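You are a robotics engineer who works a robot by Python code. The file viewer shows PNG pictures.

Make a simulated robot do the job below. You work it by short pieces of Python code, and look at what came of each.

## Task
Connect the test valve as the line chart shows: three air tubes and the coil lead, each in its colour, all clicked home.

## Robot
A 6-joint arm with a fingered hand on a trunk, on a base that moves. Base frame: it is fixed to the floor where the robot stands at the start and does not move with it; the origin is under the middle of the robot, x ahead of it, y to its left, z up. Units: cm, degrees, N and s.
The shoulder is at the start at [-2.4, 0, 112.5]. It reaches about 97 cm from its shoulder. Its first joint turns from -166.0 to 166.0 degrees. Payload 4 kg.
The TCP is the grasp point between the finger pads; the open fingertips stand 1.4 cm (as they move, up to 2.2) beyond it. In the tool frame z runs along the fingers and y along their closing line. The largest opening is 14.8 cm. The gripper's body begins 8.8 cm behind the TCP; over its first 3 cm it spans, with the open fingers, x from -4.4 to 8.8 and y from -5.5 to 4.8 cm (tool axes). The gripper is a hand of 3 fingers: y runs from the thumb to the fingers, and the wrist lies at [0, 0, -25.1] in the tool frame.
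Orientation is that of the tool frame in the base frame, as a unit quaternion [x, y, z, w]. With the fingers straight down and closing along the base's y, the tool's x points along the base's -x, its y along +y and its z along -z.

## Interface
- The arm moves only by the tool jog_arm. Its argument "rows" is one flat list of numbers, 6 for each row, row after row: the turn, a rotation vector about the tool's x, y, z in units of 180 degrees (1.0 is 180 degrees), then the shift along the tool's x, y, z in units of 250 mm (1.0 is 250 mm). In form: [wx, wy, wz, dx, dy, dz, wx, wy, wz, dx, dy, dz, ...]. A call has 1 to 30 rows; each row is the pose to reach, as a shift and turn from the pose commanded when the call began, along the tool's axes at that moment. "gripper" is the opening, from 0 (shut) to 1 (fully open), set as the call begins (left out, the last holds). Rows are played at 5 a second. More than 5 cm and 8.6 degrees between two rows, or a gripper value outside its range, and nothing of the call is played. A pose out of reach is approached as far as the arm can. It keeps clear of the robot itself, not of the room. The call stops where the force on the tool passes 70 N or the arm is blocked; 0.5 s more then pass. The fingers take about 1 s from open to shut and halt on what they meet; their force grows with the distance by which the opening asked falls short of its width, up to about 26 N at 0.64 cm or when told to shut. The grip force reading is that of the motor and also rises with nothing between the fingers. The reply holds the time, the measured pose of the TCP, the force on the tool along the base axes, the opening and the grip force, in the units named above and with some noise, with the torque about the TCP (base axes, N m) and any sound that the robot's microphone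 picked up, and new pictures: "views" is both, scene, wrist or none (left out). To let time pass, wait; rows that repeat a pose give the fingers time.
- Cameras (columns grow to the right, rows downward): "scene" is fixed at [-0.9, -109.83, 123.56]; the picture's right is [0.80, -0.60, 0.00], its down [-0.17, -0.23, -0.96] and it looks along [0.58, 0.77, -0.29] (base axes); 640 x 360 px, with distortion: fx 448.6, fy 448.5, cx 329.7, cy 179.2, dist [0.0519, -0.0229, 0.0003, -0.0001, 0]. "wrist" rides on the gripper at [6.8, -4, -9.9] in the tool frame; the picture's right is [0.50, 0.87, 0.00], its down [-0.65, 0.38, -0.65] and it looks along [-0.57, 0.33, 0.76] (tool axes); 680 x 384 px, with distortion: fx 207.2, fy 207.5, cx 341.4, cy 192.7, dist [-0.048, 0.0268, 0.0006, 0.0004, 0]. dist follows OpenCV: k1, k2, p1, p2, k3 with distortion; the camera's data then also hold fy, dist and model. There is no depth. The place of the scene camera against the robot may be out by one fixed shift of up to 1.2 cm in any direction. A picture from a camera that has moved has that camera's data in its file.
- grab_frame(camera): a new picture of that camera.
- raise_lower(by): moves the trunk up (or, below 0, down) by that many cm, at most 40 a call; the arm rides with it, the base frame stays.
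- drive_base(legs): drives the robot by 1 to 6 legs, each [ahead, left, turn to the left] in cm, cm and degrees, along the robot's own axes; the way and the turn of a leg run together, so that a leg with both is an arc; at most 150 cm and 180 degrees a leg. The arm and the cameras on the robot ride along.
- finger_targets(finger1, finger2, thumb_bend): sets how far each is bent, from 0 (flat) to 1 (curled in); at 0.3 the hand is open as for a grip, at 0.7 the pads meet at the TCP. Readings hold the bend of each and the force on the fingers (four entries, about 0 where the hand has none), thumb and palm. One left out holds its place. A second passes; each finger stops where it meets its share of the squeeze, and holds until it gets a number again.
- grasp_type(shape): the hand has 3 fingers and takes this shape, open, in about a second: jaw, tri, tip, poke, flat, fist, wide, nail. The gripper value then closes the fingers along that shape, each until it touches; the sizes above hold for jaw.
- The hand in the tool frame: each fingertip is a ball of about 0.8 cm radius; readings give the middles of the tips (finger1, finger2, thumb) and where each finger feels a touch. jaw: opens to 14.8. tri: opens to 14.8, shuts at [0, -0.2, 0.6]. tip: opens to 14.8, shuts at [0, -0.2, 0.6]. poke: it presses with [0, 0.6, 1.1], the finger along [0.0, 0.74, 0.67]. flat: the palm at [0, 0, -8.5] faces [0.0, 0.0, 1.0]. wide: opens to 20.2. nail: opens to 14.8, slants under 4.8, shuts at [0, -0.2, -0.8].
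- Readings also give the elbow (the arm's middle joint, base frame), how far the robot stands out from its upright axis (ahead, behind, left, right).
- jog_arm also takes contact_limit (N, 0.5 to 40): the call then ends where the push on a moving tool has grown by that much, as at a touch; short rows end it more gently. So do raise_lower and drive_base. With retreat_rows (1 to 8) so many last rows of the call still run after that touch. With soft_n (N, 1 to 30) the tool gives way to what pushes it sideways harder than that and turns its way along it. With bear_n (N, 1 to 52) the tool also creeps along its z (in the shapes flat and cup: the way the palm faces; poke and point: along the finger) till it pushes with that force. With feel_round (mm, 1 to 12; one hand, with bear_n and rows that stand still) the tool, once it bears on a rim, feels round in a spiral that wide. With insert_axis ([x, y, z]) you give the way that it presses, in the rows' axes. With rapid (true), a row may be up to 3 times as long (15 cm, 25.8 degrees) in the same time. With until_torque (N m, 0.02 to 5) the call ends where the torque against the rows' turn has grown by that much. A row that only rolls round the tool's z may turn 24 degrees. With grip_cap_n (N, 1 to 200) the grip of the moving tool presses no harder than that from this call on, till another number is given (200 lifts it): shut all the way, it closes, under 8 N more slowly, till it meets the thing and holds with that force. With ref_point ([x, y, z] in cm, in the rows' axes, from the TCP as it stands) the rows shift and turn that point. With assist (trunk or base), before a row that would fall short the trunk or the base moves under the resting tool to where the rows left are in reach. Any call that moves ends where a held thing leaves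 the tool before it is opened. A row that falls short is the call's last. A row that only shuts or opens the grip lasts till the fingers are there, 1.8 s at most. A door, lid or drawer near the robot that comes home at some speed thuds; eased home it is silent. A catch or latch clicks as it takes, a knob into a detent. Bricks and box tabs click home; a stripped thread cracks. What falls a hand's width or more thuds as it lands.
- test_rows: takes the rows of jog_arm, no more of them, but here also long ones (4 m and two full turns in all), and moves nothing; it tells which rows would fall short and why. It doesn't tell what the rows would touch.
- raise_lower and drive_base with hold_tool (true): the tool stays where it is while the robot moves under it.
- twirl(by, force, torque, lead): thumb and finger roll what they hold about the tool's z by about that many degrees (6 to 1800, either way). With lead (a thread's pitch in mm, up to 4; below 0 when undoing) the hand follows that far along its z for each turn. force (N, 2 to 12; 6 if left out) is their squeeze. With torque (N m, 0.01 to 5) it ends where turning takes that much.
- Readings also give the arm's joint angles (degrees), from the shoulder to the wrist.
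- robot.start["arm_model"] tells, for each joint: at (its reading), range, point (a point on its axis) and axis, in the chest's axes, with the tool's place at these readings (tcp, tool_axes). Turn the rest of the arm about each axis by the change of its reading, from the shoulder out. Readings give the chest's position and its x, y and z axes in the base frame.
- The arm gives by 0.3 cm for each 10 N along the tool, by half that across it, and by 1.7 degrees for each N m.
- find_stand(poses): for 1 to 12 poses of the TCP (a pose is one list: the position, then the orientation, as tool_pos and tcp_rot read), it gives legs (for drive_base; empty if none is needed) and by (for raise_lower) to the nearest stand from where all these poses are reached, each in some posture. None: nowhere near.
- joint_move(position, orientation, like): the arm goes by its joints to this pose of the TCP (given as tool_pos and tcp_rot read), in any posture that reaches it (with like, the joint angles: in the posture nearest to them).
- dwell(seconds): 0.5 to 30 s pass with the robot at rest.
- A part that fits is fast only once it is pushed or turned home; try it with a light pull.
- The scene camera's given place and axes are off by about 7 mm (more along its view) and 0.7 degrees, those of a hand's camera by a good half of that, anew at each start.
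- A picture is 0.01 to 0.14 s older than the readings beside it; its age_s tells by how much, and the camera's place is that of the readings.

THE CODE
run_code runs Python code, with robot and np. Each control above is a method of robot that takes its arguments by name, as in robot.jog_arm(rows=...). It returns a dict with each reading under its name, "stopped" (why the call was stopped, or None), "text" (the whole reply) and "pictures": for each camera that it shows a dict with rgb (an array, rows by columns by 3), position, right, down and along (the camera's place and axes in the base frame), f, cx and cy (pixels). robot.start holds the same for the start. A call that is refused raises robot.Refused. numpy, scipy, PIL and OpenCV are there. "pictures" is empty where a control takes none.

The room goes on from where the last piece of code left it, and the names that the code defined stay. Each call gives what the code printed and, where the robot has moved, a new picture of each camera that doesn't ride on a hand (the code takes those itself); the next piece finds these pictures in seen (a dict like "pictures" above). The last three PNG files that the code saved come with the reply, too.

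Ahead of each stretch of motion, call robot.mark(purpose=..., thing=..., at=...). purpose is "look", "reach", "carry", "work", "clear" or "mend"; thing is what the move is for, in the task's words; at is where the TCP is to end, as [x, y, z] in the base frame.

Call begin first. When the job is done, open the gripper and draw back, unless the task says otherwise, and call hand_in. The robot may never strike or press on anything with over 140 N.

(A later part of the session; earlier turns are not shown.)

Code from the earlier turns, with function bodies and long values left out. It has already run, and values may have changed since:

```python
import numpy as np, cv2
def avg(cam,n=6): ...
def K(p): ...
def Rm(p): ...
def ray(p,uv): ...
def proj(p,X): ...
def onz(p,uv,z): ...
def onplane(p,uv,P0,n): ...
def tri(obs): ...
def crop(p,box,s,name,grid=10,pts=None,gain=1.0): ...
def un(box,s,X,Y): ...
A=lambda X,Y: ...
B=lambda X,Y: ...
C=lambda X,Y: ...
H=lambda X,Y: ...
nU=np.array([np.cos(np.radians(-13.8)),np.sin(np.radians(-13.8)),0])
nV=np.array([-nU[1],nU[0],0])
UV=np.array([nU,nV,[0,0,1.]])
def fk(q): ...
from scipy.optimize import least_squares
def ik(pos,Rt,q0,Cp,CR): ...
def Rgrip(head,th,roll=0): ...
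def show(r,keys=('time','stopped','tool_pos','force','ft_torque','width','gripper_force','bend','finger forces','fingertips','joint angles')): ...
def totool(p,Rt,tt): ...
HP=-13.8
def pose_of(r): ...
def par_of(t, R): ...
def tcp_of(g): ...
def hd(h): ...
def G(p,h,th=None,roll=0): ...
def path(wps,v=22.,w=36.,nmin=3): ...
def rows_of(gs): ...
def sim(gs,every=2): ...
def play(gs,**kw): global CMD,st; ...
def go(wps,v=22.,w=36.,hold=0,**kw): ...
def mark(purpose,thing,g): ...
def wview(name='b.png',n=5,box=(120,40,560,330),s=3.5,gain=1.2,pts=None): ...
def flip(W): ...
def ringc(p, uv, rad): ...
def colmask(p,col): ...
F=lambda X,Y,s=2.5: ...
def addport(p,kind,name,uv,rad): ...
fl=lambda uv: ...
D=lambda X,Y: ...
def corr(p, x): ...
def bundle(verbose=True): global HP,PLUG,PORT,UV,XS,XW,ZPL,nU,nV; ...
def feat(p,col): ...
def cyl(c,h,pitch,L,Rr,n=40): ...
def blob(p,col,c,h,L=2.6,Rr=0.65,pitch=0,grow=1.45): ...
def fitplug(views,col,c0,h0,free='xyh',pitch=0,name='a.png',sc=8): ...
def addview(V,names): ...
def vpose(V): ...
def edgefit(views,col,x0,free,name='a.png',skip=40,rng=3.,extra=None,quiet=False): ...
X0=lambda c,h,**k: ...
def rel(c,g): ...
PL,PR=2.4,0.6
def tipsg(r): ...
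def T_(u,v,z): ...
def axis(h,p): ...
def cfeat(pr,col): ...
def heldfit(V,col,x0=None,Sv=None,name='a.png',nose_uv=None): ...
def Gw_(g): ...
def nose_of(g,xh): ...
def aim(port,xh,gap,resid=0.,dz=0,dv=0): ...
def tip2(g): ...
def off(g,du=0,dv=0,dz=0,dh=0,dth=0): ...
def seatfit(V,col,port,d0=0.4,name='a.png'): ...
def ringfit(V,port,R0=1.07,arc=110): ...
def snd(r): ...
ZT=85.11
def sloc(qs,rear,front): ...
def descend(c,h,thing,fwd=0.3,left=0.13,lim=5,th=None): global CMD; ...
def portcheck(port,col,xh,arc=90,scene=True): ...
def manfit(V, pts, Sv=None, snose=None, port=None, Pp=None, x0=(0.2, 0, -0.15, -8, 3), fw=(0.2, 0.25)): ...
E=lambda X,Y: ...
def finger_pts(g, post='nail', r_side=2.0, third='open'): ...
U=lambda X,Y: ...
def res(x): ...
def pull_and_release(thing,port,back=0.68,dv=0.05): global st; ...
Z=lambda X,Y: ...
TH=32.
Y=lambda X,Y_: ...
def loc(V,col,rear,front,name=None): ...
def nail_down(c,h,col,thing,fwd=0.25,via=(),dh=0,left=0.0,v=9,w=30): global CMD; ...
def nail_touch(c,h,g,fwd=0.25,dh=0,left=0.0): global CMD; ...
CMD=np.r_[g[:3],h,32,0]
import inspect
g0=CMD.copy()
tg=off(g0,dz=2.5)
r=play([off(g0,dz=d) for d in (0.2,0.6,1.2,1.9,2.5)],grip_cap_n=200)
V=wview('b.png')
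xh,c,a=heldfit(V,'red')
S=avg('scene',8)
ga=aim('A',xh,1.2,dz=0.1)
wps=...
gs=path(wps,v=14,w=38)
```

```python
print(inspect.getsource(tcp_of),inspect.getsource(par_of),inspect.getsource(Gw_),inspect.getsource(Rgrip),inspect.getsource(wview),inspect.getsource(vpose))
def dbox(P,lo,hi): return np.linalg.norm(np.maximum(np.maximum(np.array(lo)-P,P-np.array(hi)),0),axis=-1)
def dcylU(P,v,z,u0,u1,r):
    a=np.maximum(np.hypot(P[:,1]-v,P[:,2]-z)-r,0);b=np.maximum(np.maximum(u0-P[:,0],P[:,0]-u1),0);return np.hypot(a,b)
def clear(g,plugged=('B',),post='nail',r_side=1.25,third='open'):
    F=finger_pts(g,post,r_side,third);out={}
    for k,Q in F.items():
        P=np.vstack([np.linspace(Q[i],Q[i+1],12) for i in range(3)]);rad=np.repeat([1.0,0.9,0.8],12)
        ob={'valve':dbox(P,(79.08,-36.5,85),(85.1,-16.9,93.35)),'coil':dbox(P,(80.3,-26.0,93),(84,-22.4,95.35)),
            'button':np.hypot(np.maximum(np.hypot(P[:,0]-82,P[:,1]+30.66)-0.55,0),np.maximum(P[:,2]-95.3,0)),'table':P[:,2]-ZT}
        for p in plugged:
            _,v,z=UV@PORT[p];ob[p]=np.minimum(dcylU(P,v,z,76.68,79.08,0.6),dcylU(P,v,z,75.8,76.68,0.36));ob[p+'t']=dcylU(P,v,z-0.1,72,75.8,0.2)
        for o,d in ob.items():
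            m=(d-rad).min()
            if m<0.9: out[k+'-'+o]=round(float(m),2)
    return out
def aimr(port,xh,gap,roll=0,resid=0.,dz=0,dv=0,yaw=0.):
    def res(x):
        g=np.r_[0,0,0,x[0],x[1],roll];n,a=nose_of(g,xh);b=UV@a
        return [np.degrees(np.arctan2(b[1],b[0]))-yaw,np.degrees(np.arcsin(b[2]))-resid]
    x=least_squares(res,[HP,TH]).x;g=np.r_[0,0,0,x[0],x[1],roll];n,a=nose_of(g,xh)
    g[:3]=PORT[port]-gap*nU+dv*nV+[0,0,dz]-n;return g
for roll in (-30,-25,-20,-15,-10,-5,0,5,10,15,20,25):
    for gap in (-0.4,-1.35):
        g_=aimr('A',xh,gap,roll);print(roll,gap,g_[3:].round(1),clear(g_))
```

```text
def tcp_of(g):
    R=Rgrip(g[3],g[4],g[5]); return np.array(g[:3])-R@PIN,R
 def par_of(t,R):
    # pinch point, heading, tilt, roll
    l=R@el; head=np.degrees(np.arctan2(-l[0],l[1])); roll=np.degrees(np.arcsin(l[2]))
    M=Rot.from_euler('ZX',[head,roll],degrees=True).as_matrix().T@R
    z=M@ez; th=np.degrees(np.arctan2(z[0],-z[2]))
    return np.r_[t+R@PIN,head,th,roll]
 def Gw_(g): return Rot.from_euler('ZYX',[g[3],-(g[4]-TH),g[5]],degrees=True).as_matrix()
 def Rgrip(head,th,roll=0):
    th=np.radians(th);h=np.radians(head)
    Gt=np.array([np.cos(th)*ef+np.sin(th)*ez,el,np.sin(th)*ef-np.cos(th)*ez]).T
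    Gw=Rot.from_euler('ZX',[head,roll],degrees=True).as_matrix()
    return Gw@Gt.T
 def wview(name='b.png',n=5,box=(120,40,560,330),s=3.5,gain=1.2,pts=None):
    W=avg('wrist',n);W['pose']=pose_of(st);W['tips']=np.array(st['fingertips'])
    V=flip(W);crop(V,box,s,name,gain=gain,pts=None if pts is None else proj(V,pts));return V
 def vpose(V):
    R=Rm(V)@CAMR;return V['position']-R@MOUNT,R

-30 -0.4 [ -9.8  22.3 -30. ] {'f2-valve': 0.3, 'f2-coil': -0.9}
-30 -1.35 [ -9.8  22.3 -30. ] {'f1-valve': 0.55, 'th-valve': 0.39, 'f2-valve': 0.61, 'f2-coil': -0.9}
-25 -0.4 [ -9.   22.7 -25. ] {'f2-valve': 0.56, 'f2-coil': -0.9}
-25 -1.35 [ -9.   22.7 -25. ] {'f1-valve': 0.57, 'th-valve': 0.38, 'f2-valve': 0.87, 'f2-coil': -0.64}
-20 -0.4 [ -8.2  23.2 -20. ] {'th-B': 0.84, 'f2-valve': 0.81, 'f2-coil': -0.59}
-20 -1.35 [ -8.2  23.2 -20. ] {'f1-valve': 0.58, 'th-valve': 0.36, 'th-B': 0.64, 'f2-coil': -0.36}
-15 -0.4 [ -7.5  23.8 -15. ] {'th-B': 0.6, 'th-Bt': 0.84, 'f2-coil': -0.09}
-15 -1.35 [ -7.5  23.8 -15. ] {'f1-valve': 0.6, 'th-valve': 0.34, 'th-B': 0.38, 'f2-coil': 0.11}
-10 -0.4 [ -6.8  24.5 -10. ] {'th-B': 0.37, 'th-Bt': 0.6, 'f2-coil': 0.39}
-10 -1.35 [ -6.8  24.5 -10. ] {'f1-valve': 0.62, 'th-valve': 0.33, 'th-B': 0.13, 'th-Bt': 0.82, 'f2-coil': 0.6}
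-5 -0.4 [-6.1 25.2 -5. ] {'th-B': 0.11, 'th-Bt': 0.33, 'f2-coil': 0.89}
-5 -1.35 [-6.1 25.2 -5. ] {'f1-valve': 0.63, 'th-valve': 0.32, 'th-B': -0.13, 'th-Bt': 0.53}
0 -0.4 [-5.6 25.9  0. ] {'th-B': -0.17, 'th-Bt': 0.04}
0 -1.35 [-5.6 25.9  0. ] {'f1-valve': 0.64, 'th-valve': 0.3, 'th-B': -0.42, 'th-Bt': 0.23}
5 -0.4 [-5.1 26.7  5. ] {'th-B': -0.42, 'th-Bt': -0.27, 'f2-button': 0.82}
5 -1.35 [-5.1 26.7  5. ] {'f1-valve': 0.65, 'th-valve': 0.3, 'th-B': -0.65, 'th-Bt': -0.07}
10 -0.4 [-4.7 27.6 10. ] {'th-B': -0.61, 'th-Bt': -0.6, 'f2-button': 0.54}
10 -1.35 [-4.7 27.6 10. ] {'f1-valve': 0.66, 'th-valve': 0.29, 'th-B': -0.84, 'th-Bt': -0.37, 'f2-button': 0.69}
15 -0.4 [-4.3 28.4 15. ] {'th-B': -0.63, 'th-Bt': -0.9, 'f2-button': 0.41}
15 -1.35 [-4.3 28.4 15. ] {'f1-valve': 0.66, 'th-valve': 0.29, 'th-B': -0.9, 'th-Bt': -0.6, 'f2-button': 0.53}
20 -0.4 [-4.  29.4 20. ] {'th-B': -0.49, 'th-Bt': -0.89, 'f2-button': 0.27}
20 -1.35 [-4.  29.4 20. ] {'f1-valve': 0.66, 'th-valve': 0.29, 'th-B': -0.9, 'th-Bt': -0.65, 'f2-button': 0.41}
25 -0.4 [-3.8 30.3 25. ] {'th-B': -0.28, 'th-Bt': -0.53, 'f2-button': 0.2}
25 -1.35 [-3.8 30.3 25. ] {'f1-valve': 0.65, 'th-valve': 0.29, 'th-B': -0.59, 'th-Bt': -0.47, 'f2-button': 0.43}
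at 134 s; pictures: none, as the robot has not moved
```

```python
ga=aimr('A',xh,2.0,-11,dz=0.2)
mark('carry','red tube plug',ga)
r=robot.finger_targets(finger2=0.0);st=r;show(r,('time','bend','finger forces','fingertips'))
wps=[np.r_[T_(56.5,-30.5,92.5),-150,32,0],np.r_[T_(62,-28,94),-95,30,-3],np.r_[T_(68.5,-28,92.8),-35,27,-8],off(ga,du=-1.8,dz=0.9,dv=0.3),ga]
gs=path(wps,v=14,w=38);print(len(gs),[clear(g_) for g_ in gs[-8:]])
r=play(gs);show(r,('bend','gripper_force'))
V,S,xh,err,Pp=portcheck('A','red',xh)
V=wview('c.png')
```

```text
time: 135.2 | bend: [0.73, 0.19, 0.6] | finger forces: [13.4, 0.0, 0.1, 0.0, 12.2, 0.0] | fingertips: [[1.05, 0.94, -0.89], [-8.16, 4.67, -0.42], [0.01, -1.22, -1.1]]
{'mean force': [0.09, -0.08, -0.33], 'touch': [[0.78, 0.27, -0.48], None, [0.17, -0.7, -0.79]]}
27 [{}, {}, {}, {}, {'f2-coil': 0.55}, {'f2-coil': -0.07}, {'th-Bt': 0.84, 'f2-valve': 0.8, 'f2-coil': 0.11}, {'th-Bt': 0.77, 'f2-valve': 0.72, 'f2-coil': 0.13}]
cmd [ 64.67 -47.03  89.55  -6.9   24.32 -11.  ] meas [ 64.57 -47.02  89.34  -6.6   24.76 -10.95]
time: 141.1 | stopped: None | force: [-4.1, -3.0, 2.2] | ft_torque: [0.15, -0.33, -0.13] | finger forces: [13.0, 4.3, 0.0, 0.0, 12.3, 0.0] | fingertips: [[1.01, 0.85, -0.86], [-9.2, 5.47, -1.02], [0.01, -1.22, -1.1]] | joint angles: [-5.9, 32.2, 0.0, 77.0, -18.2, 35.7, -51.3]
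{'touch': [[0.73, 0.29, -0.41], [-8.11, 5.59, -2.97], [0.31, -0.73, -0.72]], "joints allow a turn about the tool's z of": [220.0, -120.0]}
bend: [0.73, 0.08, 0.99] | gripper_force: 14.6
{'touch': [[0.73, 0.29, -0.41], [-8.11, 5.59, -2.97], [0.31, -0.73, -0.72]], "joints allow a turn about the tool's z of": [220.0, -120.0]}
in hand (fwd,left,up,yaw,pitch) [ 0.4   0.13 -0.3  -8.5  13.35] rms 0.78 43
A ring at [-29.28  89.33] was [-29.23  89.27] rms 0.01 23
pose [ 64.7  -47.21  89.31  -6.87  24.53 -10.83] nose-port (u,v,z) [-1.75 -0.   -0.06] plug yaw,pitch 2.0 7.3
at 141 s; pictures: scene, b.png, a.png, c.png
```

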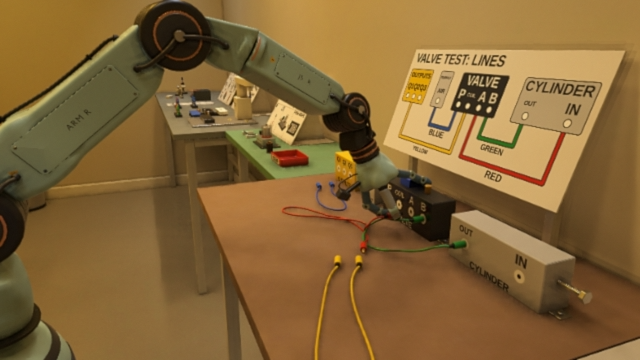

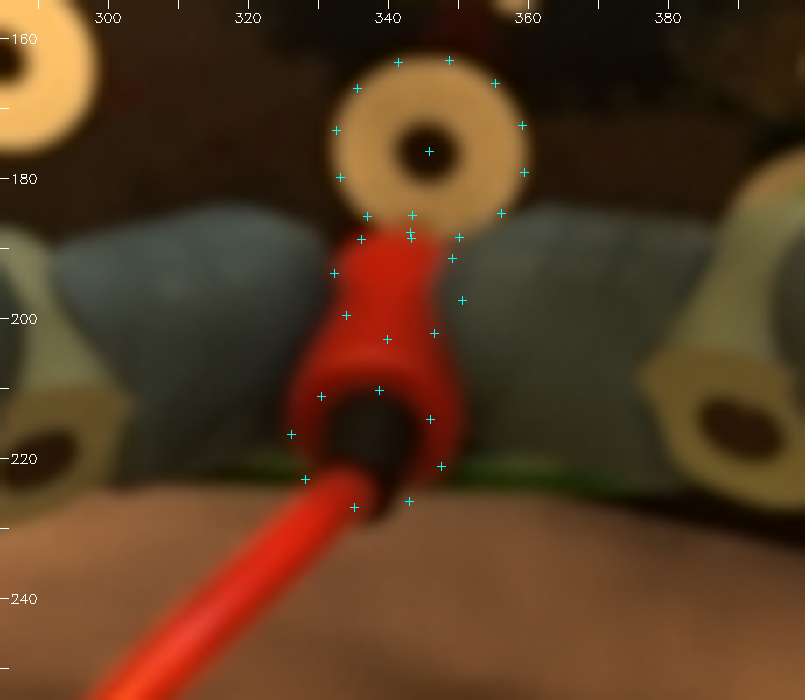

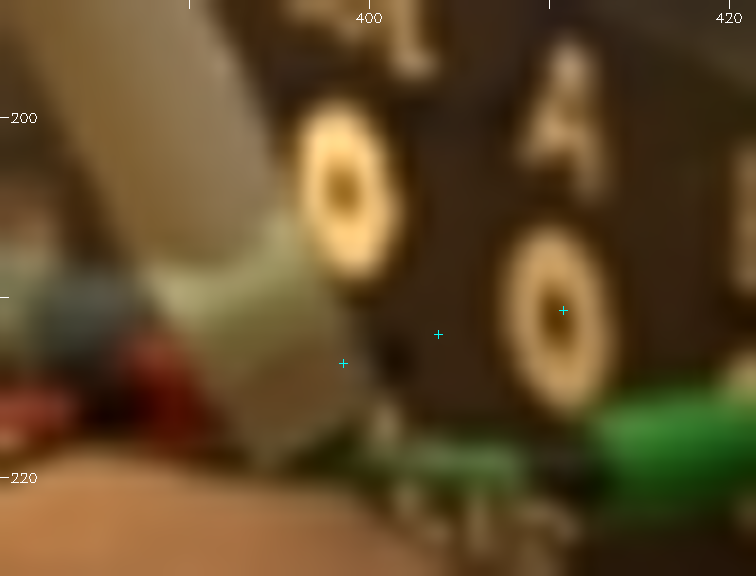

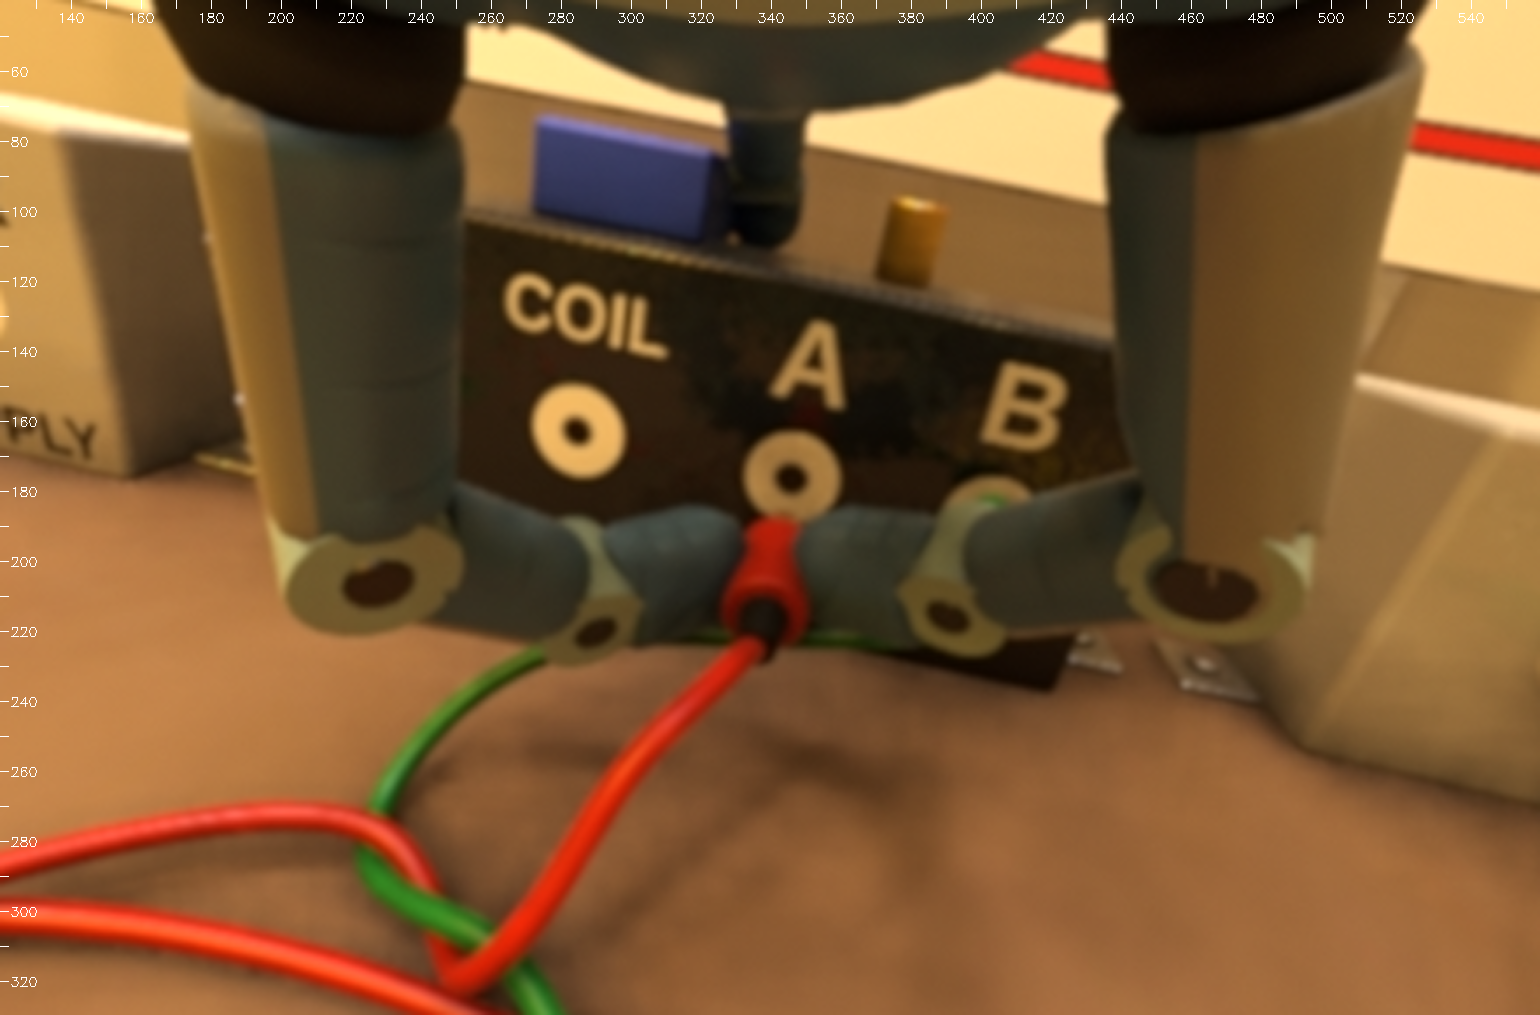

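```python
t,R=vpose(V);print('touch',UV@(t+R@np.array(st['touch'][1])),'tip',UV@(t+R@np.array(st['fingertips'][1])))
print(UV@np.array(st['force']))
g=par_of(t,R);print(finger_pts(g,r_side=1.25))
crop(V,(310,165,380,240),12,'a.png',gain=2.0)
crop(V,(260,60,410,140),8,'b.png',gain=2.2)
crop(S,(350,150,460,230),10,'s.png',gain=1.6)
r=robot.grab_frame(camera='wrist');show(r)
```

```text
touch [ 82.8  -26.39  95.39] tip [ 84.51 -27.07  94.13]
[-3.22 -3.93  2.2 ]
{'f1': array([[ 69.73, -25.8 ,  95.16],
       [ 70.45, -24.81,  90.68],
       [ 72.85, -26.77,  89.13],
       [ 74.39, -28.42,  89.14]]), 'th': array([[ 70.55, -31.87,  96.33],
       [ 71.71, -34.21,  92.49],
       [ 73.61, -32.4 ,  90.22],
       [ 74.67, -30.53,  89.54]]), 'f2': array([[ 74.95, -27.76,  97.94],
       [ 79.91, -27.38,  96.49],
       [ 83.04, -27.16,  95.42],
       [ 84.82, -27.07,  94.67]])}
time: None | stopped: None | tool_pos: None | force: None | ft_torque: None | width: None | gripper_force: None | bend: None | finger forces: None | fingertips: None | joint angles: None
{'taken': ''}
at 141 s; pictures: a.png, b.png, s.png
```

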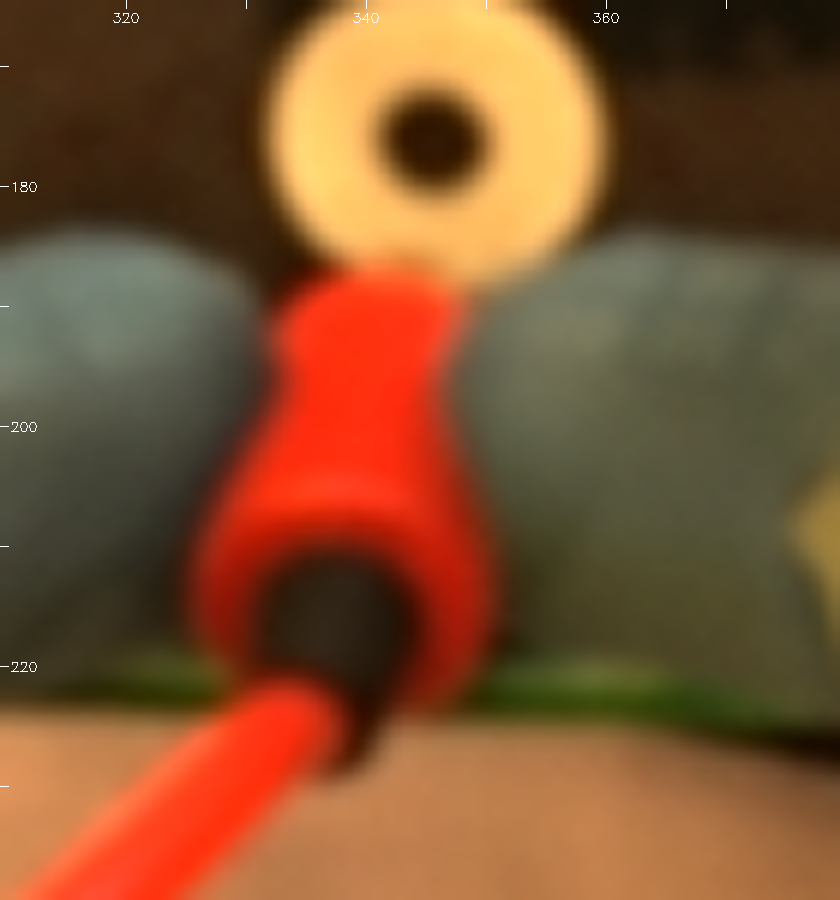

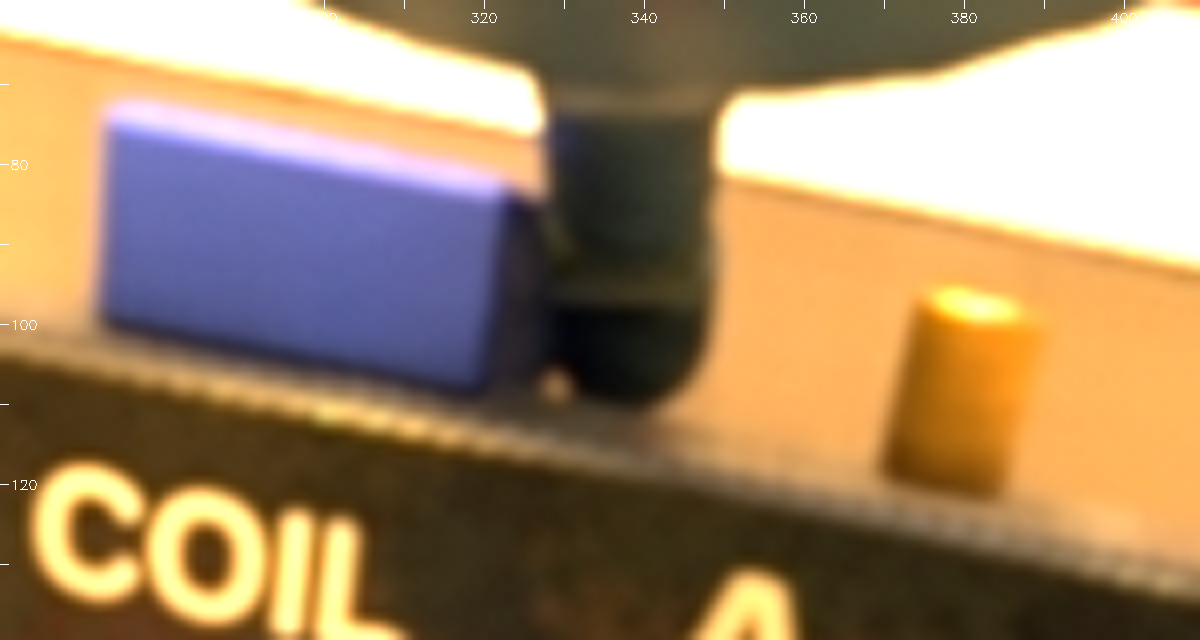

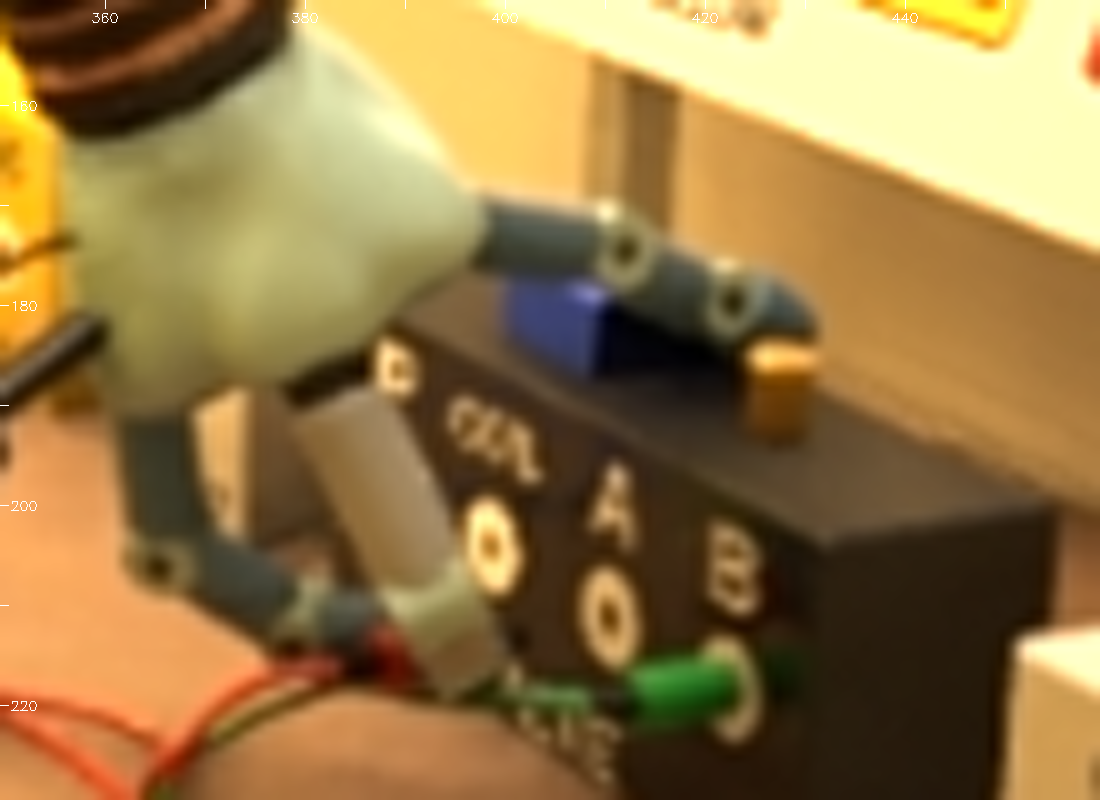

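```python
xh=np.array([0.16,0.12,-0.155,-6.3,8.0])
PORT['A']=T_(79.08,-29.26,89.31)
CMD=par_of(*vpose(V))
g1=aimr('A',xh,0.35,-6.5,dz=0.1,resid=1.5);print(g1,clear(g1),'now nose',UV@(nose_of(CMD,xh)[0]-PORT['A']))
gm=aimr('A',xh,1.7,-7,dz=0.15,resid=1.5)
mark('carry','red tube plug',g1)
r=go([gm,g1],v=2.0,w=12,contact_limit=6);show(r,('bend','gripper_force'));print(tipsg(r))
if r['bend'][1]>0.04:
    r=robot.finger_targets(finger2=0.0);st=r;show(r,('time','bend','finger forces','fingertips','force'))
V=wview('c.png');g=par_of(*vpose(V));Pp=ringfit(V,'A',arc=80);n,a=nose_of(g,xh);print(g,UV@(n-Pp),UV@a)
crop(V,(310,165,380,240),12,'a.png',gain=2.0,pts=proj(corr(V,XW),[Pp,n]))
```

```text
[ 66.27 -47.49  89.53  -9.22  24.81  -6.5 ] {'th-B': 0.53, 'th-Bt': 0.55} now nose [-1.95  0.01 -0.12]
cmd [ 66.27 -47.49  89.53  -9.22  24.81  -6.5 ] meas [ 66.35 -47.39  89.57  -8.91  24.39  -6.87]
time: 143.5 | stopped: None | force: [0.1, -0.5, 0.1] | ft_torque: [-0.01, 0.0, 0.0] | finger forces: [13.1, 0.0, 0.0, 0.0, 12.1, 0.0] | fingertips: [[1.01, 0.85, -0.86], [-9.73, 5.61, -1.25], [0.01, -1.22, -1.1]] | joint angles: [-4.8, 35.1, 0.0, 70.5, -11.3, 39.3, -54.4]
{'touch': [[0.81, 0.22, -0.6], None, [0.36, -0.71, -0.79]], "joints allow a turn about the tool's z of": [220.0, -110.0]}
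bend: [0.73, 0.03, 1.0] | gripper_force: 12.2
{'touch': [[0.81, 0.22, -0.6], None, [0.36, -0.71, -0.79]], "joints allow a turn about the tool's z of": [220.0, -110.0]}
[[ 0.18  1.24  0.18]
 [-0.09 -1.05  0.3 ]]
A ring at [-29.1   89.35] was [-29.26  89.31] rms 0.071 23
[ 66.44 -47.2   89.61  -8.99  24.32  -6.98] [-0.26  0.18  0.12] [1.   0.01 0.02]
at 144 s; pictures: scene, c.png, a.png
```

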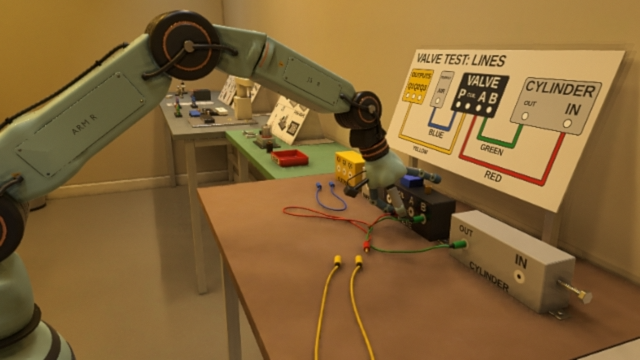

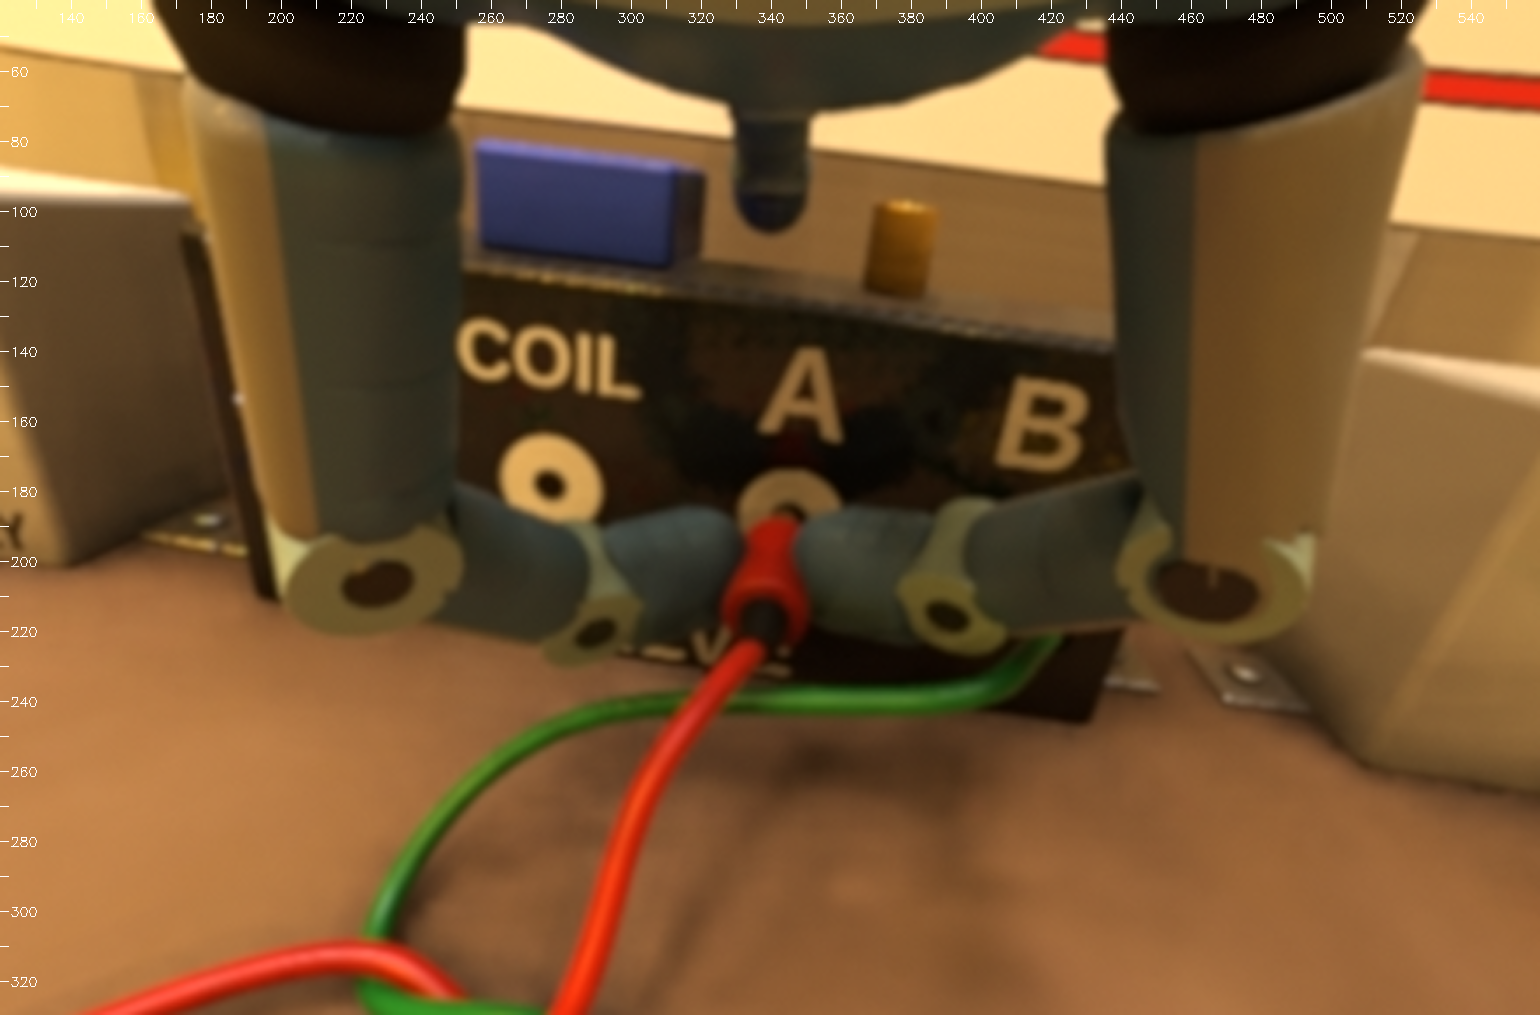

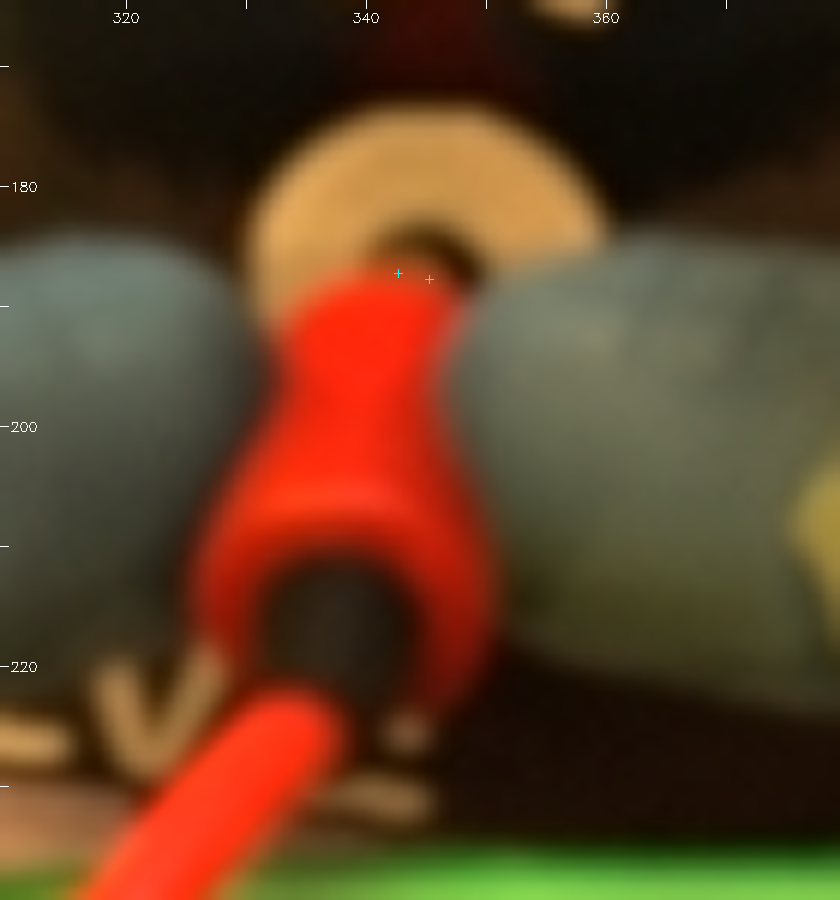

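```python
g0=CMD.copy()
gs=[off(g0,du,dv,dz) for du,dv,dz in [(0.03,-0.12,0.04),(0.12,-0.19,0.06),(0.35,-0.19,0.06),(0.6,-0.19,0.06),(0.85,-0.19,0.08),(1.1,-0.19,0.1),(1.35,-0.19,0.1),(1.6,-0.19,0.1),(1.8,-0.19,0.1),(1.95,-0.19,0.1)]]
mark('work','red tube plug into valve port A',gs[-1])
r=play(gs,contact_limit=14);print(snd(r),'F uvz',UV@np.array(r['force']));print(tipsg(r),r.get('touch'))
V=wview('c.png');g=par_of(*vpose(V));Pp=ringfit(V,'A',arc=60);n,a=nose_of(g,xh);print(g,UV@(n-Pp),UV@a)
crop(V,(310,165,380,240),12,'a.png',gain=2.0,pts=proj(corr(V,XW),[Pp,n]))
```

```text
cmd [ 68.11 -48.17  89.63  -9.22  24.81  -6.5 ] meas [ 67.72 -47.88  89.6   -9.13  24.15  -6.89]
time: 145.8 | stopped: None | force: [-10.0, 3.4, -1.9] | ft_torque: [0.02, -0.02, -0.03] | finger forces: [13.2, 0.0, 0.0, 0.1, 11.0, 0.0] | fingertips: [[1.36, 0.54, -0.77], [-9.73, 5.61, -1.25], [-0.04, -1.29, -0.94]] | joint angles: [-4.5, 38.0, 0.0, 64.6, -10.4, 42.4, -55.6]
{'touch': [[1.21, -0.15, -0.41], None, [0.35, -0.96, -0.45]], "joints allow a turn about the tool's z of": [230.0, -110.0]}
[] F uvz [-10.53   0.79  -1.9 ]
[[-0.16  1.15 -0.14]
 [ 0.   -1.14  0.17]] [[1.21, -0.15, -0.41], None, [0.35, -0.96, -0.45]]
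A ring at [-29.27  89.36] was [-29.26  89.31] rms 0.04 20
[ 67.9  -47.92  89.73  -9.07  24.07  -6.91] [1.33 0.02 0.21] [1.   0.   0.01]
at 146 s; pictures: scene, c.png, a.png
```

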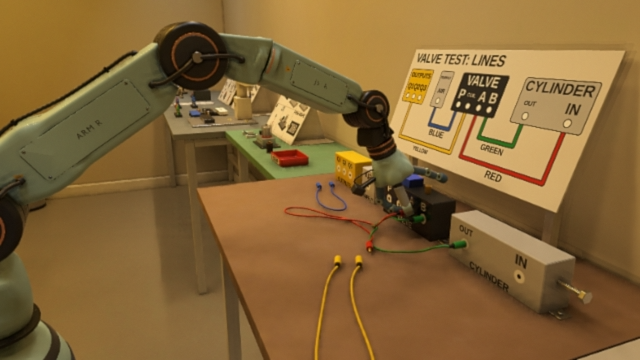

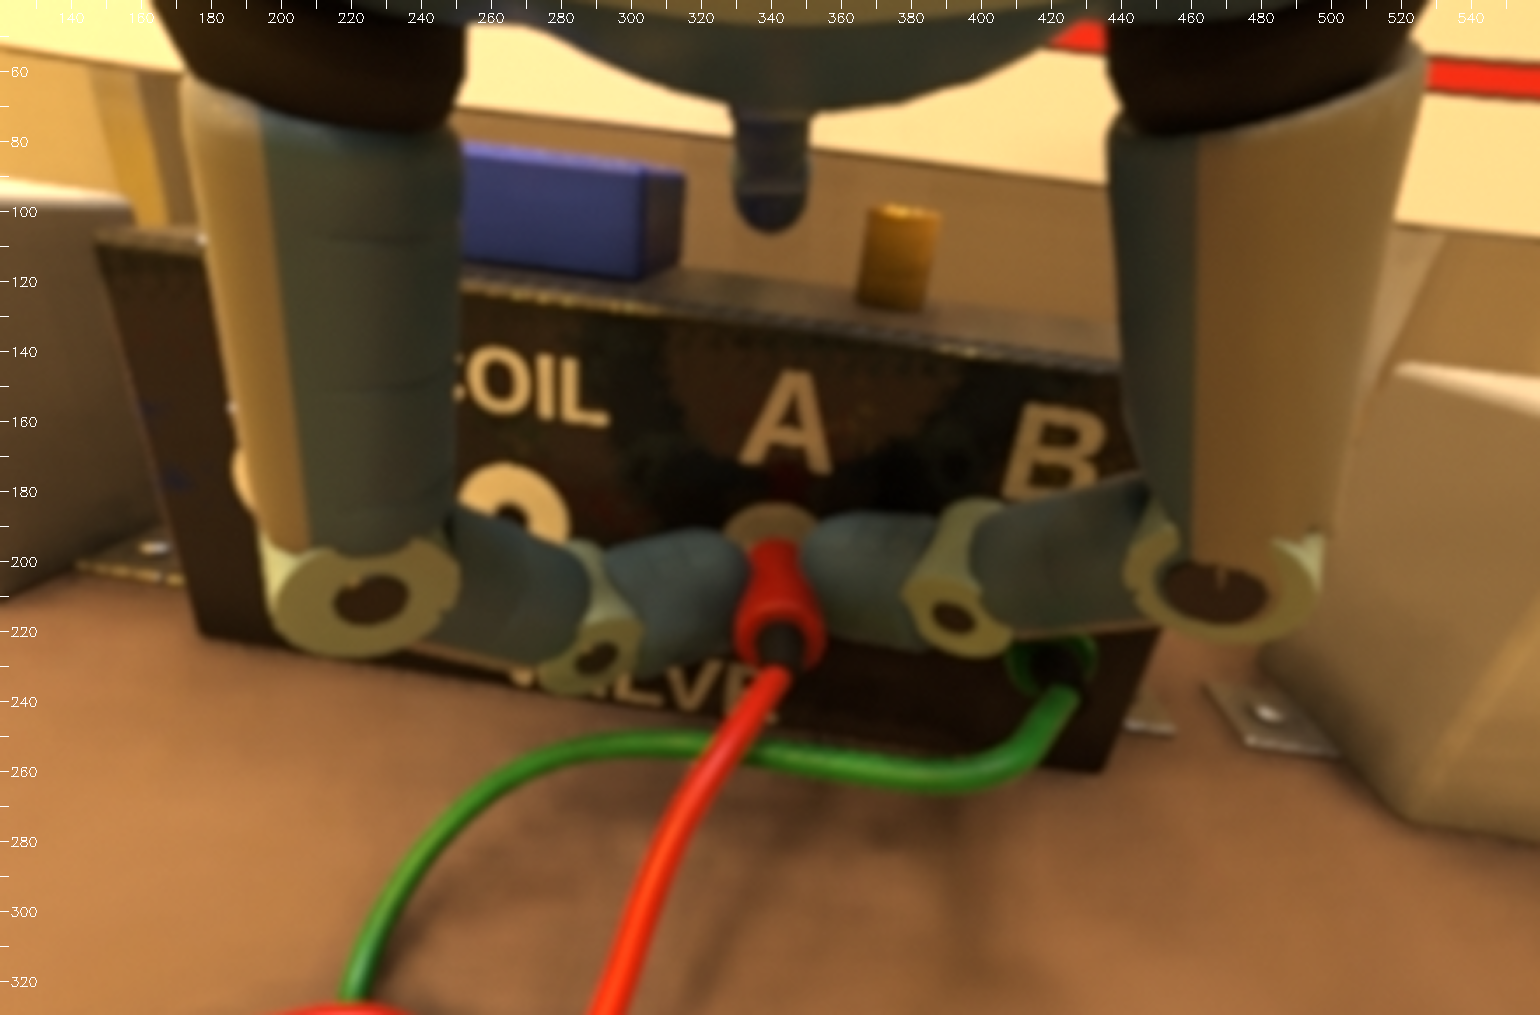

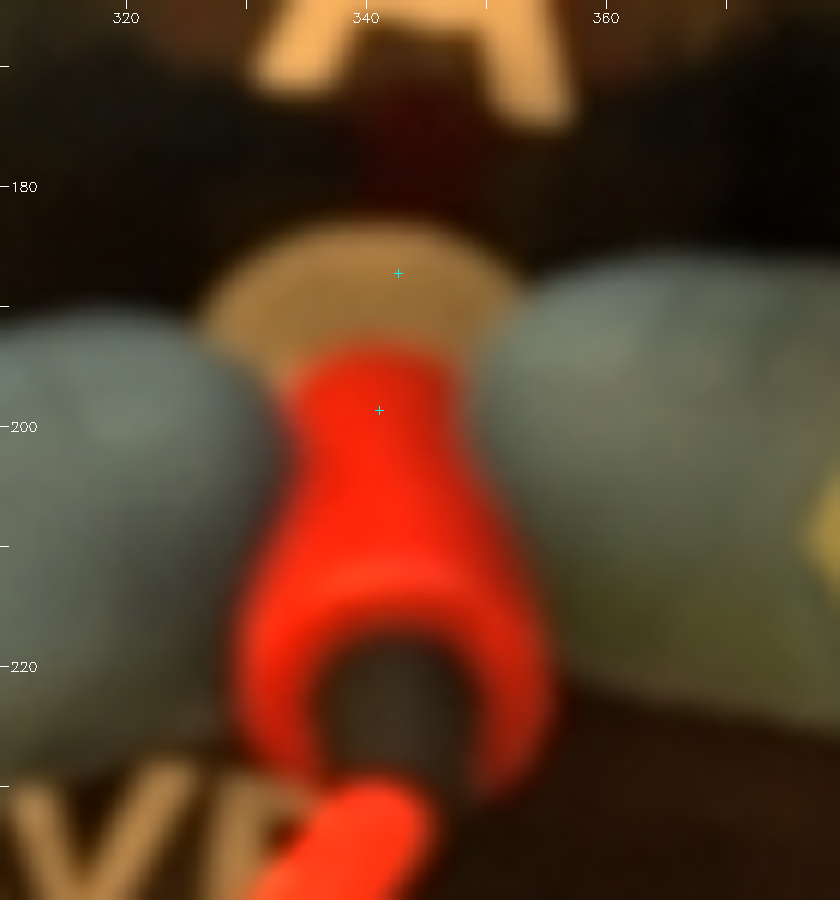

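```python
g0=CMD.copy()
gs=[off(g0,du,0,dz) for du,dz in [(0.12,-0.04),(0.25,-0.08),(0.38,-0.1),(0.48,-0.1),(0.48,-0.1)]]
r=play(gs,contact_limit=9);print(snd(r),'F uvz',UV@np.array(r['force']));print(tipsg(r),r.get('touch'))
V=wview('c.png');g=par_of(*vpose(V));Pp=ringfit(V,'A',arc=50);print(g,UV@g[:3])
crop(V,(310,165,380,240),12,'a.png',gain=2.0,pts=proj(corr(V,XW),[Pp]))
```

```text
cmd [ 68.57 -48.29  89.53  -9.22  24.81  -6.5 ] meas [ 68.26 -47.9   89.56  -9.14  24.26  -6.91]
time: 147.0 | stopped: None | force: [-13.2, 5.1, 0.7] | ft_torque: [0.01, 0.0, -0.09] | finger forces: [14.8, 0.1, 0.1, 0.1, 11.7, 0.1] | fingertips: [[1.54, 0.43, -0.87], [-9.73, 5.61, -1.25], [-0.04, -1.29, -0.94]] | joint angles: [-4.4, 38.8, 0.0, 63.4, -10.3, 42.8, -55.7]
{'touch': [[1.29, -0.11, -0.61], None, [0.43, -0.85, -0.53]], "joints allow a turn about the tool's z of": [230.0, -110.0]}
[] F uvz [-14.06   1.63   0.7 ]
[[-0.39  1.14 -0.16]
 [ 0.   -1.14  0.17]] [[1.29, -0.11, -0.61], None, [0.43, -0.85, -0.53]]
A ring at [-29.22  89.42] was [-29.26  89.31] rms 0.055 21
[ 68.24 -47.91  89.72  -9.21  24.24  -6.83] [ 78.07 -29.29  89.72]
at 147 s; pictures: scene, c.png, a.png
```

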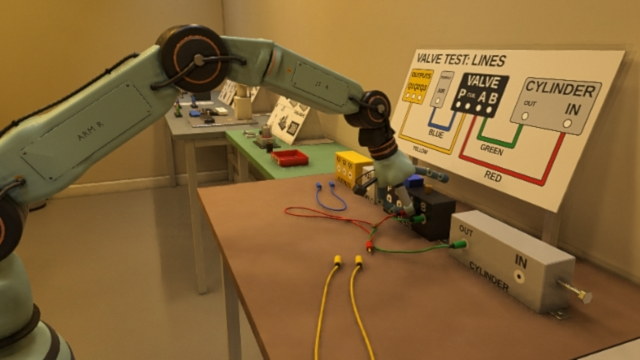

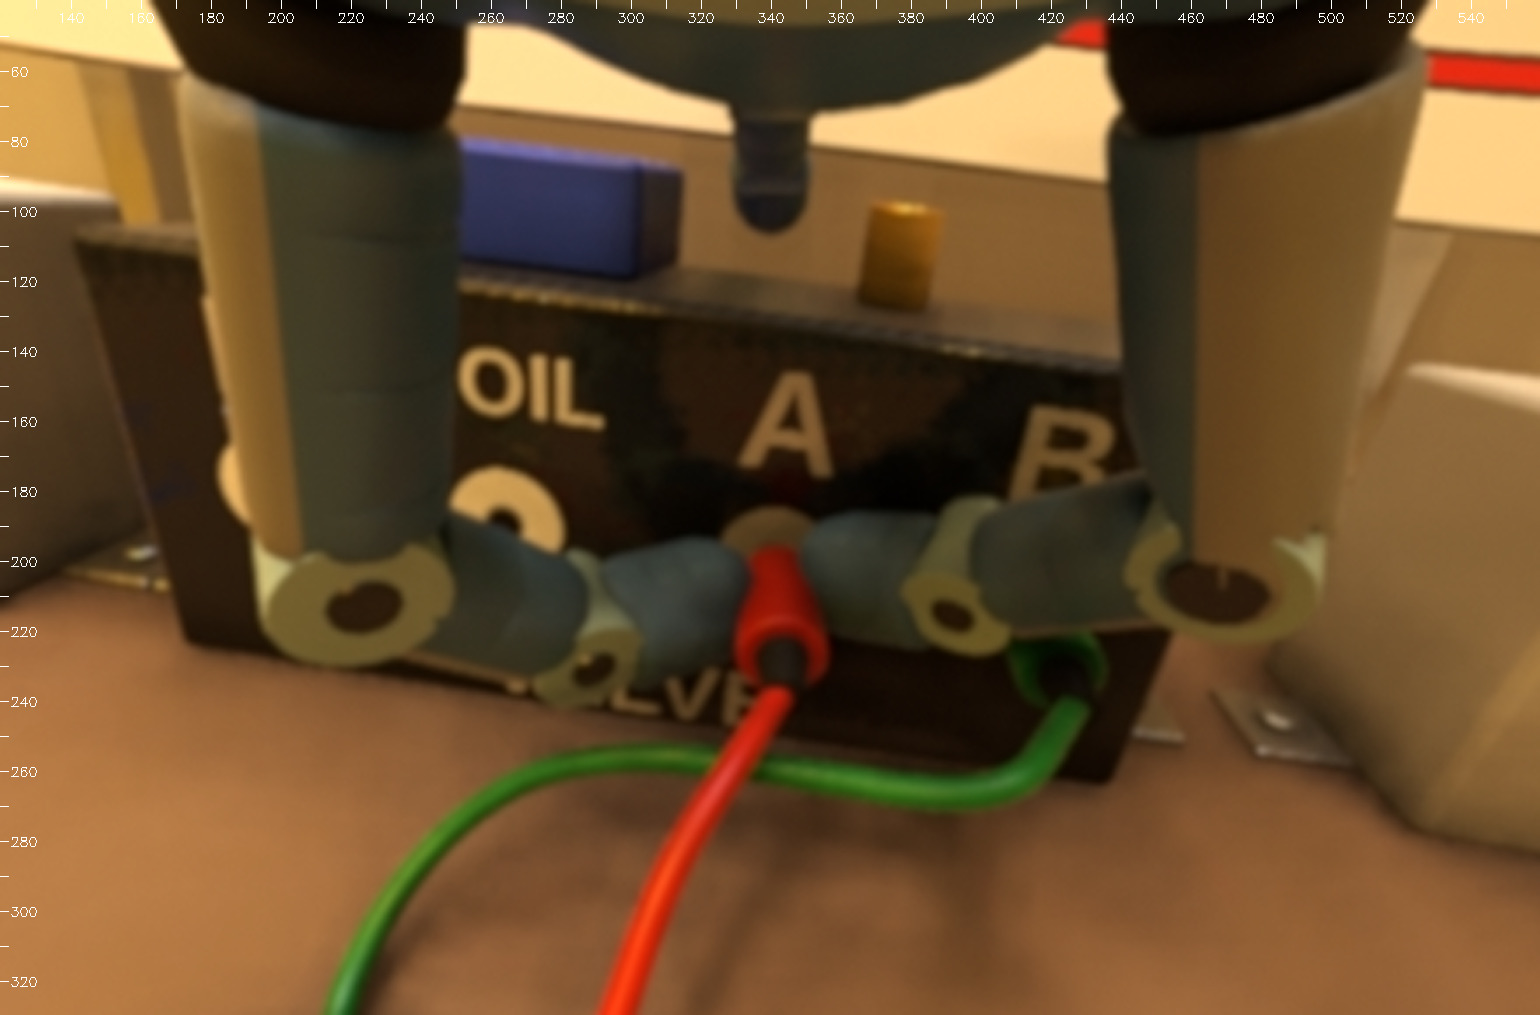

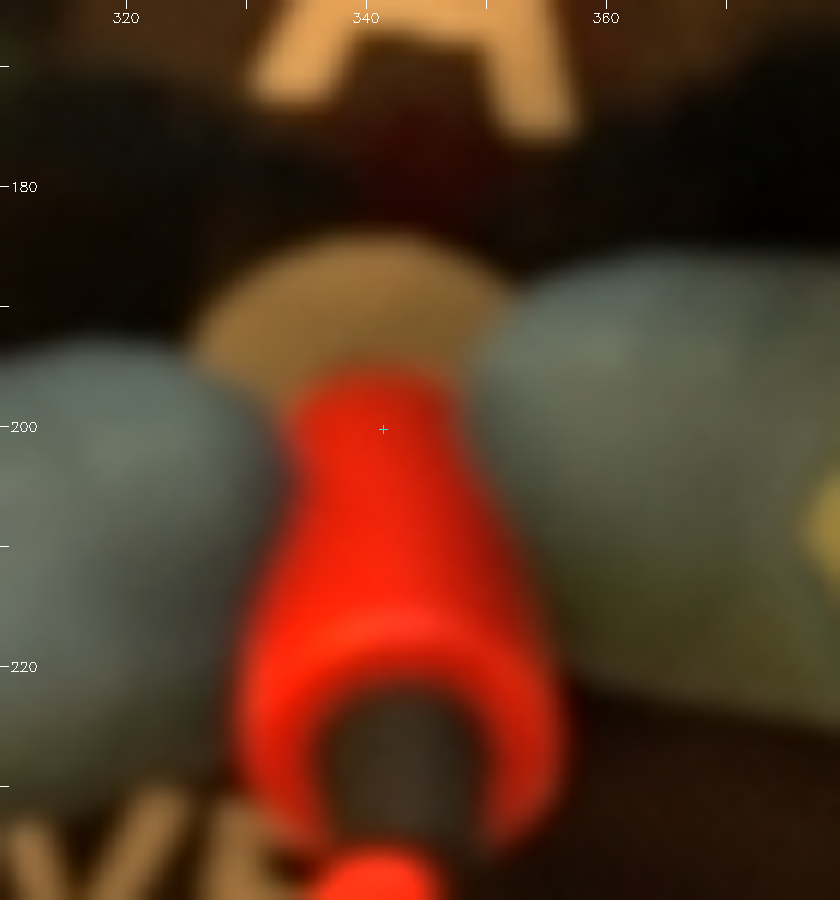

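```python
PORT['A']=Pp.copy()
c,a=seatfit(V,'red','A',0.5,name='b.png')
q=corr(V,XW)
def drawplug(V,port,d,yaw=0,pitch=0,name='a.png',box=(315,175,375,245),s=12,gain=2.0):
    q=corr(V,XW);a=axis(HP+yaw,pitch);f=PORT[port]-d*a;l=np.cross([0,0,1.],a);l/=np.linalg.norm(l);w=np.cross(a,l);ph=np.linspace(0,2*np.pi,17)[:-1]
    C=np.outer(np.sin(ph),l)+np.outer(np.cos(ph),w)
    ring=PORT[port]+1.07*(np.outer(np.cos(ph),nV)+np.outer(np.sin(ph),[0,0,1]))
    crop(V,box,s,name,gain=gain,pts=proj(q,np.vstack([f+PR*C,f-PL*a+PR*C,ring])))
drawplug(V,'A',0.5)
print(UV@Pp)
```

```text
front-port [-0.74 -0.05  0.03] yaw,pitch 6.1 -2.6
[ 79.08 -29.22  89.42]
at 147 s; pictures: b.png, a.png
```

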